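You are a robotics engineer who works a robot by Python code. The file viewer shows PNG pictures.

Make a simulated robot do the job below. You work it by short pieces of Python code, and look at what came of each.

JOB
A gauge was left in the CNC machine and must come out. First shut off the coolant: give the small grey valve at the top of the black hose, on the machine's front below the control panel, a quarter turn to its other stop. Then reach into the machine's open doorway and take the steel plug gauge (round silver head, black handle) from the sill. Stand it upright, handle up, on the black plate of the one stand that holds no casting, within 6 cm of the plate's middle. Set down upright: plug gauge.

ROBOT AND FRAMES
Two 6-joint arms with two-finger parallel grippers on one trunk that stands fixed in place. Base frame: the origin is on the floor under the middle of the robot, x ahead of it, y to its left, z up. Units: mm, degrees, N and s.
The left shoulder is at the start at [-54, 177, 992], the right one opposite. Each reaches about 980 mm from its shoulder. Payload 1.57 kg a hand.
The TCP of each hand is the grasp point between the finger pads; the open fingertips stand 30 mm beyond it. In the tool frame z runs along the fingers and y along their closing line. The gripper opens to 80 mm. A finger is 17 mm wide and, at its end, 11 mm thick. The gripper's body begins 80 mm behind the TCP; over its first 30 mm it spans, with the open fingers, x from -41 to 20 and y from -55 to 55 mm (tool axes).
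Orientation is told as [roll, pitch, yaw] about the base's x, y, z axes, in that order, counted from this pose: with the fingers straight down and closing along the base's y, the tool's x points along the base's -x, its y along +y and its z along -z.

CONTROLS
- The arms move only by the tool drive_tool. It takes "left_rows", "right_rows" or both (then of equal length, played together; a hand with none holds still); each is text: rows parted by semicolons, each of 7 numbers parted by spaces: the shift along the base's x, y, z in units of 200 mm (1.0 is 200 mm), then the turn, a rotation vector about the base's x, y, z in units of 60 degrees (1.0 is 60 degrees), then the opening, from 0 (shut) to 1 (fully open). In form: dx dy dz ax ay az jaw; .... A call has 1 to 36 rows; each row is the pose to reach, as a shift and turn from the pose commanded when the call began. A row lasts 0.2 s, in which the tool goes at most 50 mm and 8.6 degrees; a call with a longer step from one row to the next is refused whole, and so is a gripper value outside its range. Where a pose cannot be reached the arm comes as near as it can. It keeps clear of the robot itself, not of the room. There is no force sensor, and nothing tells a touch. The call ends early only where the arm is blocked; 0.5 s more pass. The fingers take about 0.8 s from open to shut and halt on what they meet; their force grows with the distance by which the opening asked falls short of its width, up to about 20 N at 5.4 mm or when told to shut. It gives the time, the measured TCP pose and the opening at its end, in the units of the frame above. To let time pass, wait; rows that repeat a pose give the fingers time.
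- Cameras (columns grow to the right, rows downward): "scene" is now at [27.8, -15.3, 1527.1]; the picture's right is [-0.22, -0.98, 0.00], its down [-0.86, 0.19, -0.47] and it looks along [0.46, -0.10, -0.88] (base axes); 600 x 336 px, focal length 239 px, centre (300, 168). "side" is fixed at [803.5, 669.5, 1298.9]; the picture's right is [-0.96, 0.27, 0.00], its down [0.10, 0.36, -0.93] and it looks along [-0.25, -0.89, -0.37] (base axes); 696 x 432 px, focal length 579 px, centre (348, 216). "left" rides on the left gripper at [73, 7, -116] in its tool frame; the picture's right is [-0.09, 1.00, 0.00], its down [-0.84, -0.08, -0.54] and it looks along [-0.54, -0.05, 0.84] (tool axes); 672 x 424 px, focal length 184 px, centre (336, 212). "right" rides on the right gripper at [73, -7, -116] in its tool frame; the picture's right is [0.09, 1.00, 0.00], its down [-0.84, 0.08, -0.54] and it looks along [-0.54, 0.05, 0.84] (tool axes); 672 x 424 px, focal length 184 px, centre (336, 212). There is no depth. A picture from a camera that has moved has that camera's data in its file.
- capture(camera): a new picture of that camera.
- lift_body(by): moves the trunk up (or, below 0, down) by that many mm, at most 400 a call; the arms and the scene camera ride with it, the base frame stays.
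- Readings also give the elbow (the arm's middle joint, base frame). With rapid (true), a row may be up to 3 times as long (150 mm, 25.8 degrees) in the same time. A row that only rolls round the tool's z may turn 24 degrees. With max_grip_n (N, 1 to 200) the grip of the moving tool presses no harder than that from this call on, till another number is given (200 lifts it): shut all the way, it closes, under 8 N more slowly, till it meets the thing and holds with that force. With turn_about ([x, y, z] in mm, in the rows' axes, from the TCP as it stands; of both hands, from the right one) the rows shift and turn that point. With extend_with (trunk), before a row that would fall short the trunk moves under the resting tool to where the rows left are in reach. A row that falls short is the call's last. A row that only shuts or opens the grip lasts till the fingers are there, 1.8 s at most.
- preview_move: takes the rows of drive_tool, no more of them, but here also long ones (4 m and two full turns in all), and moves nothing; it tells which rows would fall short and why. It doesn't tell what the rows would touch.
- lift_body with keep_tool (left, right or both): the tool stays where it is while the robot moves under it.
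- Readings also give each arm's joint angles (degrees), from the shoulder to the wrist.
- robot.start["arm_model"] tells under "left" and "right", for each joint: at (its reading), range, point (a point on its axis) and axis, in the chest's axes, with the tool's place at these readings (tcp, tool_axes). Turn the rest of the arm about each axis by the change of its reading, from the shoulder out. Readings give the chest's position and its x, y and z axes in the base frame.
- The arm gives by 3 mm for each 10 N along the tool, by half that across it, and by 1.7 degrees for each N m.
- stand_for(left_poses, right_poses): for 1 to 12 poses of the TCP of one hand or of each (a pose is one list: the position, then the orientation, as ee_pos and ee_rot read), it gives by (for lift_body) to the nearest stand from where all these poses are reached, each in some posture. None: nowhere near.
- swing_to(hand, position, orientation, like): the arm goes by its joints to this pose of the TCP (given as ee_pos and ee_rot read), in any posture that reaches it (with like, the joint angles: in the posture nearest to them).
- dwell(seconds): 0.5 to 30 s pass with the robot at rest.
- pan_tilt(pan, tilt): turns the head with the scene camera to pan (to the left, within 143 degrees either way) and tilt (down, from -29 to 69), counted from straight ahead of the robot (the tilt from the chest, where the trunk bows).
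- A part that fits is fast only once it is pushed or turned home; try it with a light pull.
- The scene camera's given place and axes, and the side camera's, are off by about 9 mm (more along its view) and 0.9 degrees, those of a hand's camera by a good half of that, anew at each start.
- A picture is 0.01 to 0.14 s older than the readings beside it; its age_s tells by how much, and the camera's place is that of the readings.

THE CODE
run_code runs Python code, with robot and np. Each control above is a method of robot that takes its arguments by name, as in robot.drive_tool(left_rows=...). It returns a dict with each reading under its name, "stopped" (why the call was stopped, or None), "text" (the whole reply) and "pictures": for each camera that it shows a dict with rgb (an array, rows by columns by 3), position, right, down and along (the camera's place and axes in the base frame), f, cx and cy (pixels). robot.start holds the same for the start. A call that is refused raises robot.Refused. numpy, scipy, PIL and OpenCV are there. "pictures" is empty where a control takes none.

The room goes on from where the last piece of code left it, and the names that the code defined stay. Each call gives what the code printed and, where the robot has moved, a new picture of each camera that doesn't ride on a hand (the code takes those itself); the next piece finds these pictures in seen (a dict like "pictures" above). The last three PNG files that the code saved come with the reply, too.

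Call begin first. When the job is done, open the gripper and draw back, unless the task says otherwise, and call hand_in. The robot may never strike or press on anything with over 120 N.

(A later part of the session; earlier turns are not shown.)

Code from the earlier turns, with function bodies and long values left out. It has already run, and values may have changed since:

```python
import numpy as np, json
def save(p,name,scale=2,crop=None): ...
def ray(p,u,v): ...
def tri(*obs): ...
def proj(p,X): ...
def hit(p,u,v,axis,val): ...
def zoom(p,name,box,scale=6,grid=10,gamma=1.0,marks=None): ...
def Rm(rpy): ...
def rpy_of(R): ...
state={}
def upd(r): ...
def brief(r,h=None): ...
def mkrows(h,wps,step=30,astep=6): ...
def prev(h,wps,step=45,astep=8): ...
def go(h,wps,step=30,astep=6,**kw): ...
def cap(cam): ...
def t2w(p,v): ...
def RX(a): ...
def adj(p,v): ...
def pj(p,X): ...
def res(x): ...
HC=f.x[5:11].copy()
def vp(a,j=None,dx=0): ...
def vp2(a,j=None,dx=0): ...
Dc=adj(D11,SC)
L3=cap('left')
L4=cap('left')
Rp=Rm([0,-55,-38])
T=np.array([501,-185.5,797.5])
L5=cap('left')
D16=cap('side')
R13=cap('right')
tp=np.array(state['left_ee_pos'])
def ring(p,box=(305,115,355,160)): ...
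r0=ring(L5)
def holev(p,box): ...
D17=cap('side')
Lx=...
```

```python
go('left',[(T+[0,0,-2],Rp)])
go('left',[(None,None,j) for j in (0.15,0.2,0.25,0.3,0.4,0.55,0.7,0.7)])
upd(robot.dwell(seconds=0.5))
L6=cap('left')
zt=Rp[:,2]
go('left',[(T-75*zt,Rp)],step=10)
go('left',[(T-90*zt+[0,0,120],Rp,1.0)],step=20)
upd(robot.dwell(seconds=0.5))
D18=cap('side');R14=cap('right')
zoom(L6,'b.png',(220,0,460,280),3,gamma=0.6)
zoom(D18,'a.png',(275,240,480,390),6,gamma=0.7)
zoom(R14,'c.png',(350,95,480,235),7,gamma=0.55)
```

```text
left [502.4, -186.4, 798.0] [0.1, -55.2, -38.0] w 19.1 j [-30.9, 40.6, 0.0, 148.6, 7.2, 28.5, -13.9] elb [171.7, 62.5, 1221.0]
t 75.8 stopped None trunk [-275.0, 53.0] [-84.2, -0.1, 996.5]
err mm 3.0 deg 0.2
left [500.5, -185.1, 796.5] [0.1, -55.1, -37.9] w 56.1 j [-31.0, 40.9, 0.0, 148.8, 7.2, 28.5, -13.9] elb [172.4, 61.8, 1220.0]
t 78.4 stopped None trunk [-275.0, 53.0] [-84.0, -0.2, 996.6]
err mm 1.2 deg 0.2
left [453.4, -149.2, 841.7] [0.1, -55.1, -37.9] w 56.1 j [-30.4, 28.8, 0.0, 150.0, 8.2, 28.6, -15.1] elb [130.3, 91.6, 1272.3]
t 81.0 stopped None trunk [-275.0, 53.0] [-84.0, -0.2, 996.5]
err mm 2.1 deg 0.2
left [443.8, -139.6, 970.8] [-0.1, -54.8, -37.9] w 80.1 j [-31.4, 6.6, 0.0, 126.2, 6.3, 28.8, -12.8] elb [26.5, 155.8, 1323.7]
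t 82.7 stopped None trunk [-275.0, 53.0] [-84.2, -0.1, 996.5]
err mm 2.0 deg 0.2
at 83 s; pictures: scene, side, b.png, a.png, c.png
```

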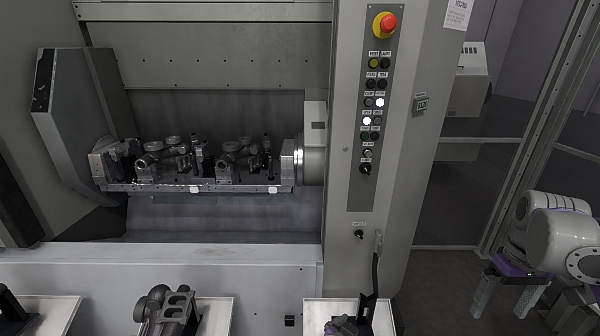

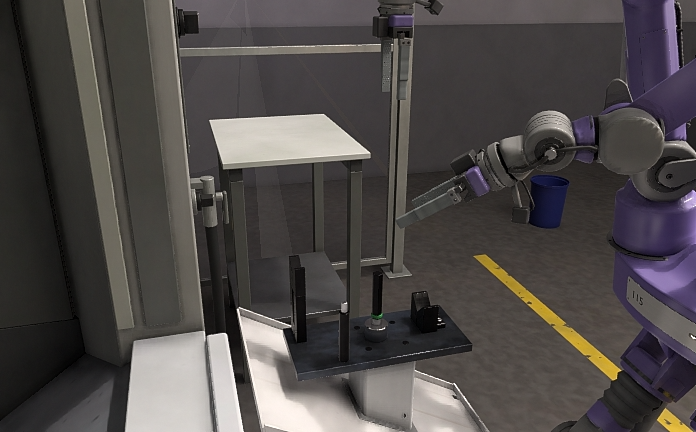

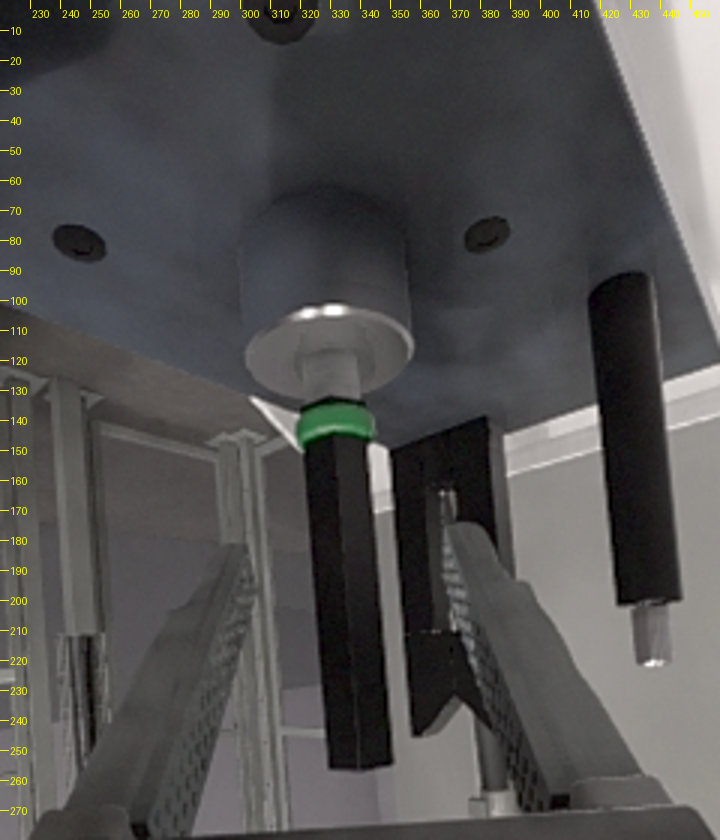

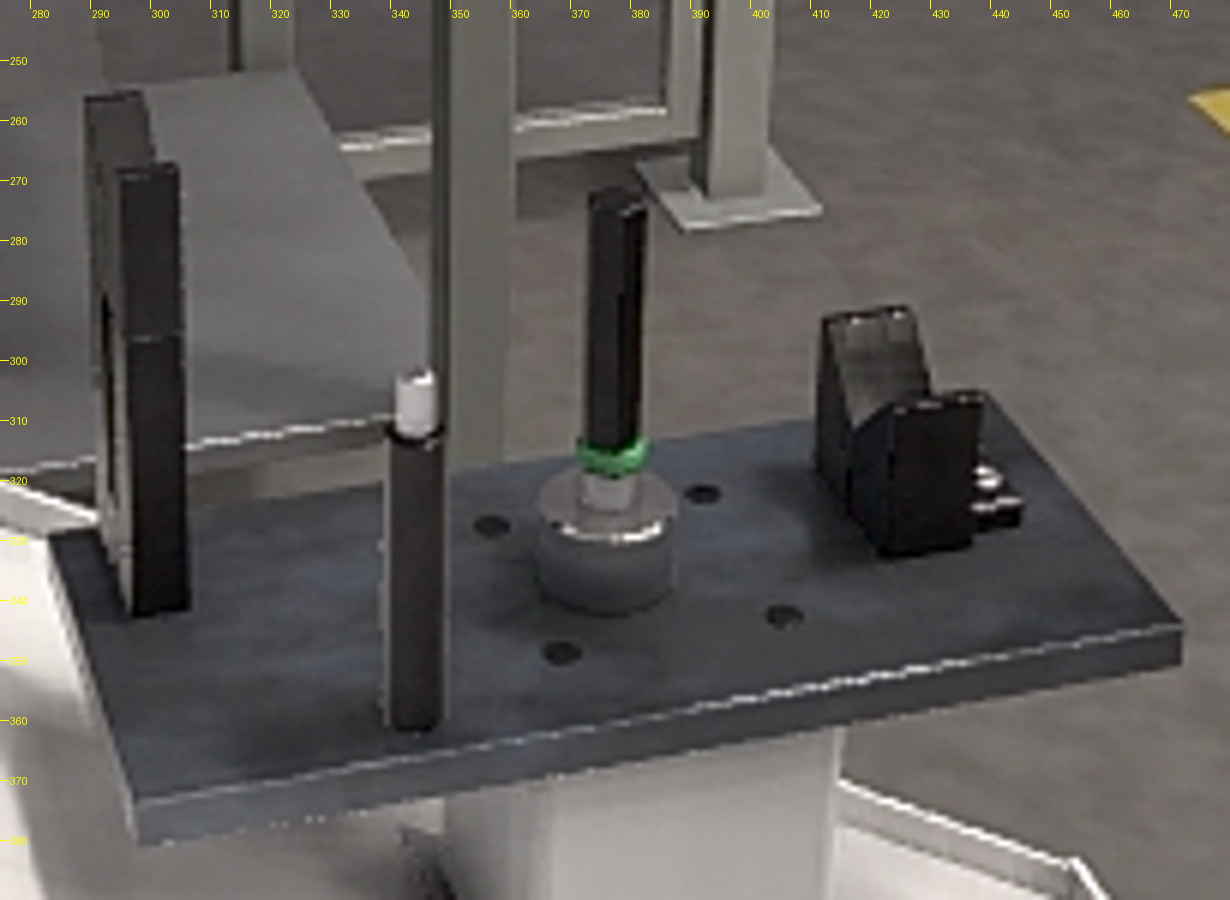

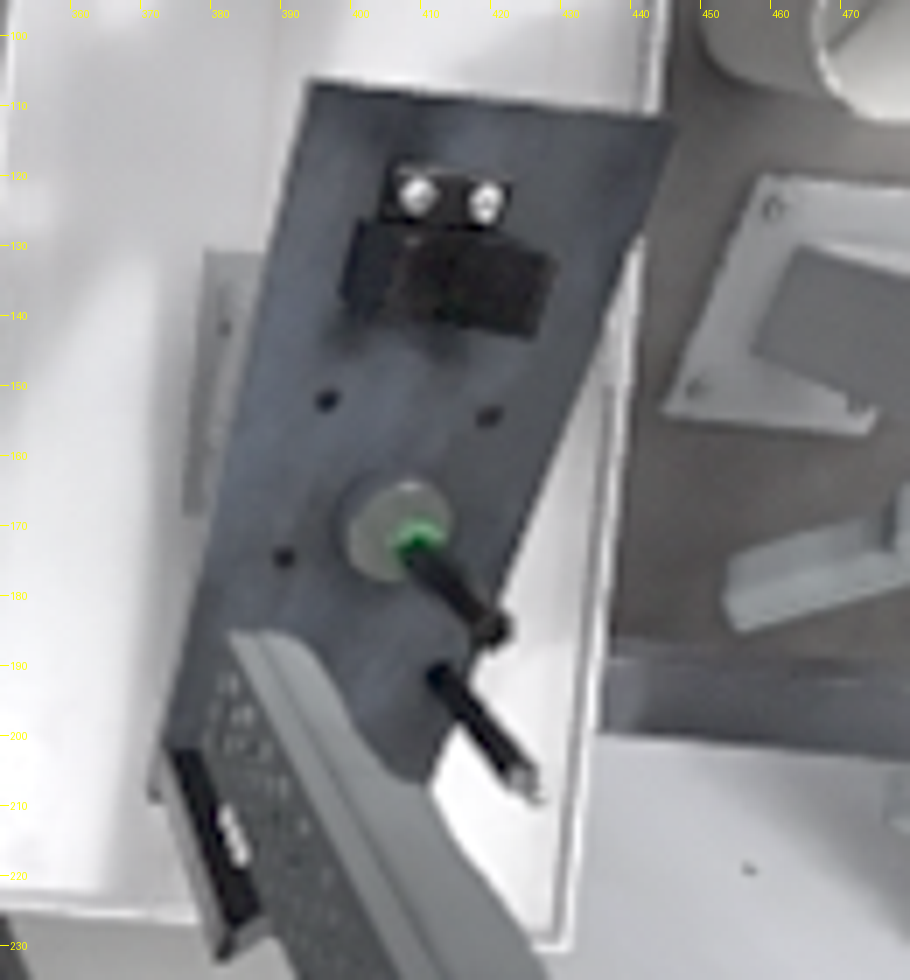

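```python
R14c=adj(R14,HC)
print('top',tri((R14c,420,184.8),(Dc,377.8,273)),'head top',tri((R14c,407,171),(Dc,376.3,324)))
go('left',[([430,-20,1080],[0,-30,-20]),([401,97,1159],[0,0,0])],step=25,astep=5)
robot.pan_tilt(pan=55,tilt=45)
Sa=cap('scene');save(Sa,'a.png',2.2)
robot.pan_tilt(pan=-12,tilt=50)
Sb=cap('scene');save(Sb,'b.png',2.2)
```

```text
top (array([ 500.4, -185.4,  831.2]), [0.7, 0.7]) head top (array([ 502.4, -183.5,  728.9]), [0.4, 0.4])
left [401.8, 96.5, 1161.0] [0.1, 0.0, 0.0] w 80.1 j [-11.4, 0.8, 0.0, 70.6, -1.7, 81.9, 11.6] elb [0.5, 174.0, 1331.7]
t 86.8 stopped None trunk [-275.0, 53.0] [-84.1, -0.3, 996.5]
err mm 2.2 deg 0.1
at 90 s; pictures: scene, side, a.png, b.png
```

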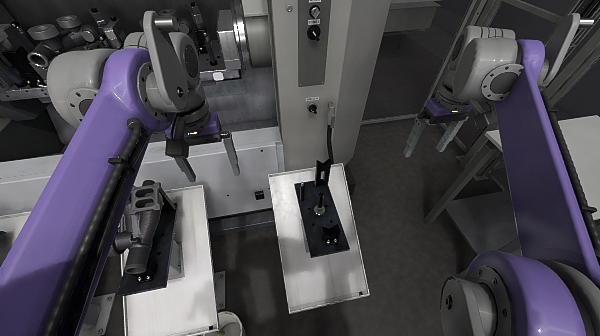

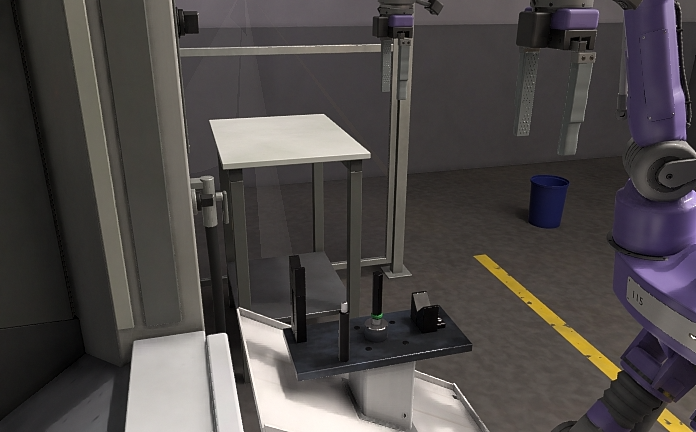

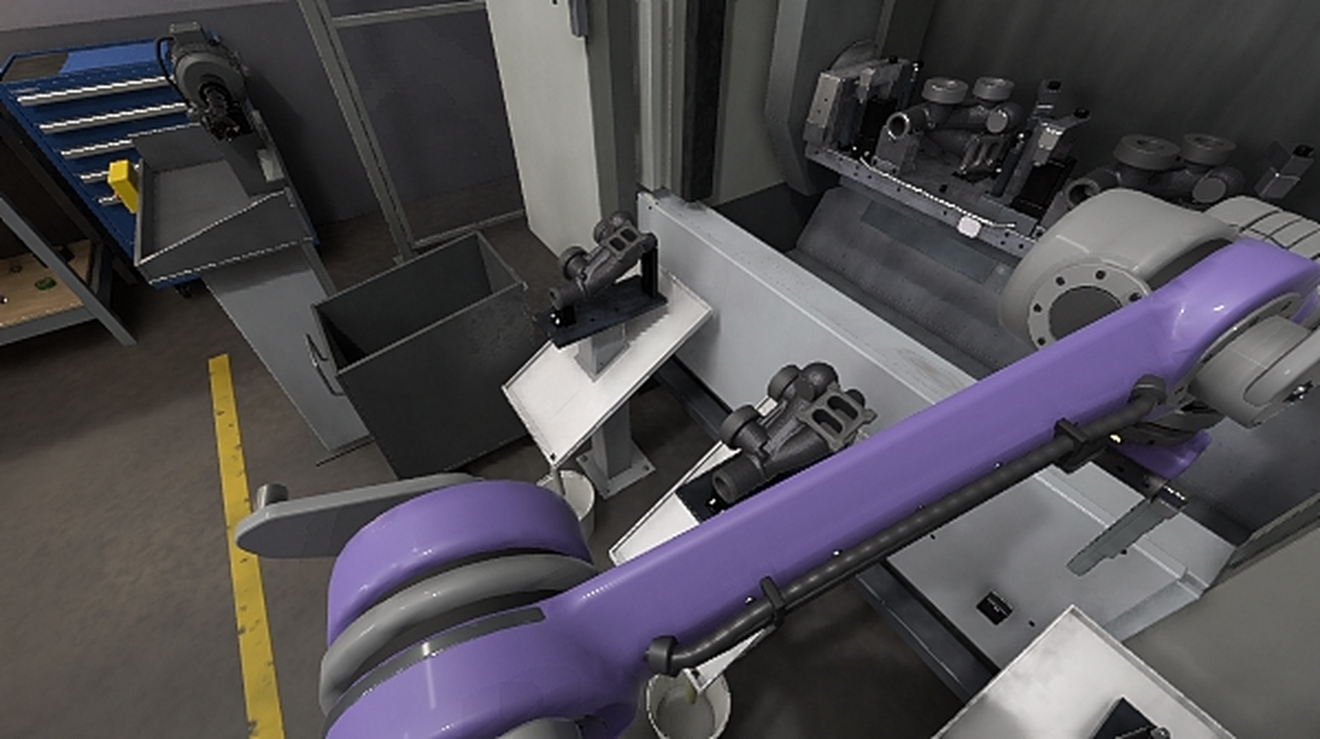

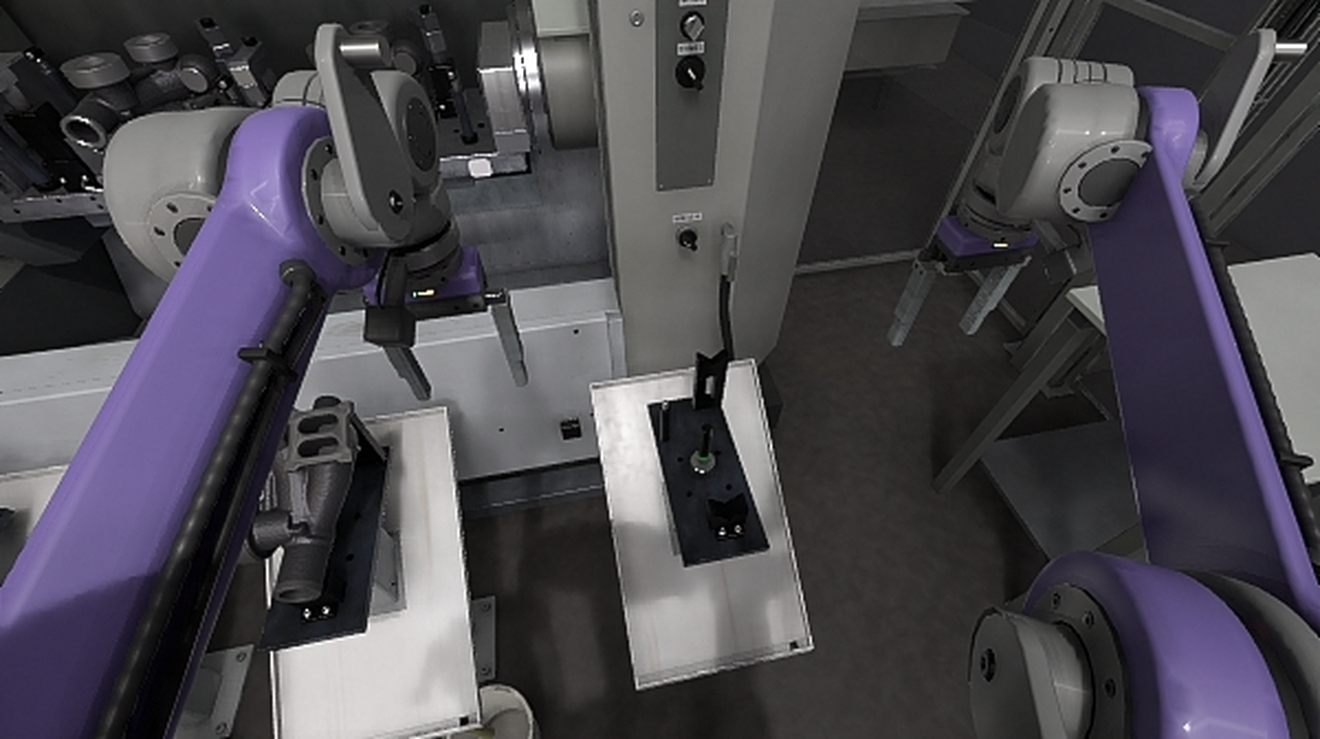

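Request:
hand_in()

```text
Handed in.
```

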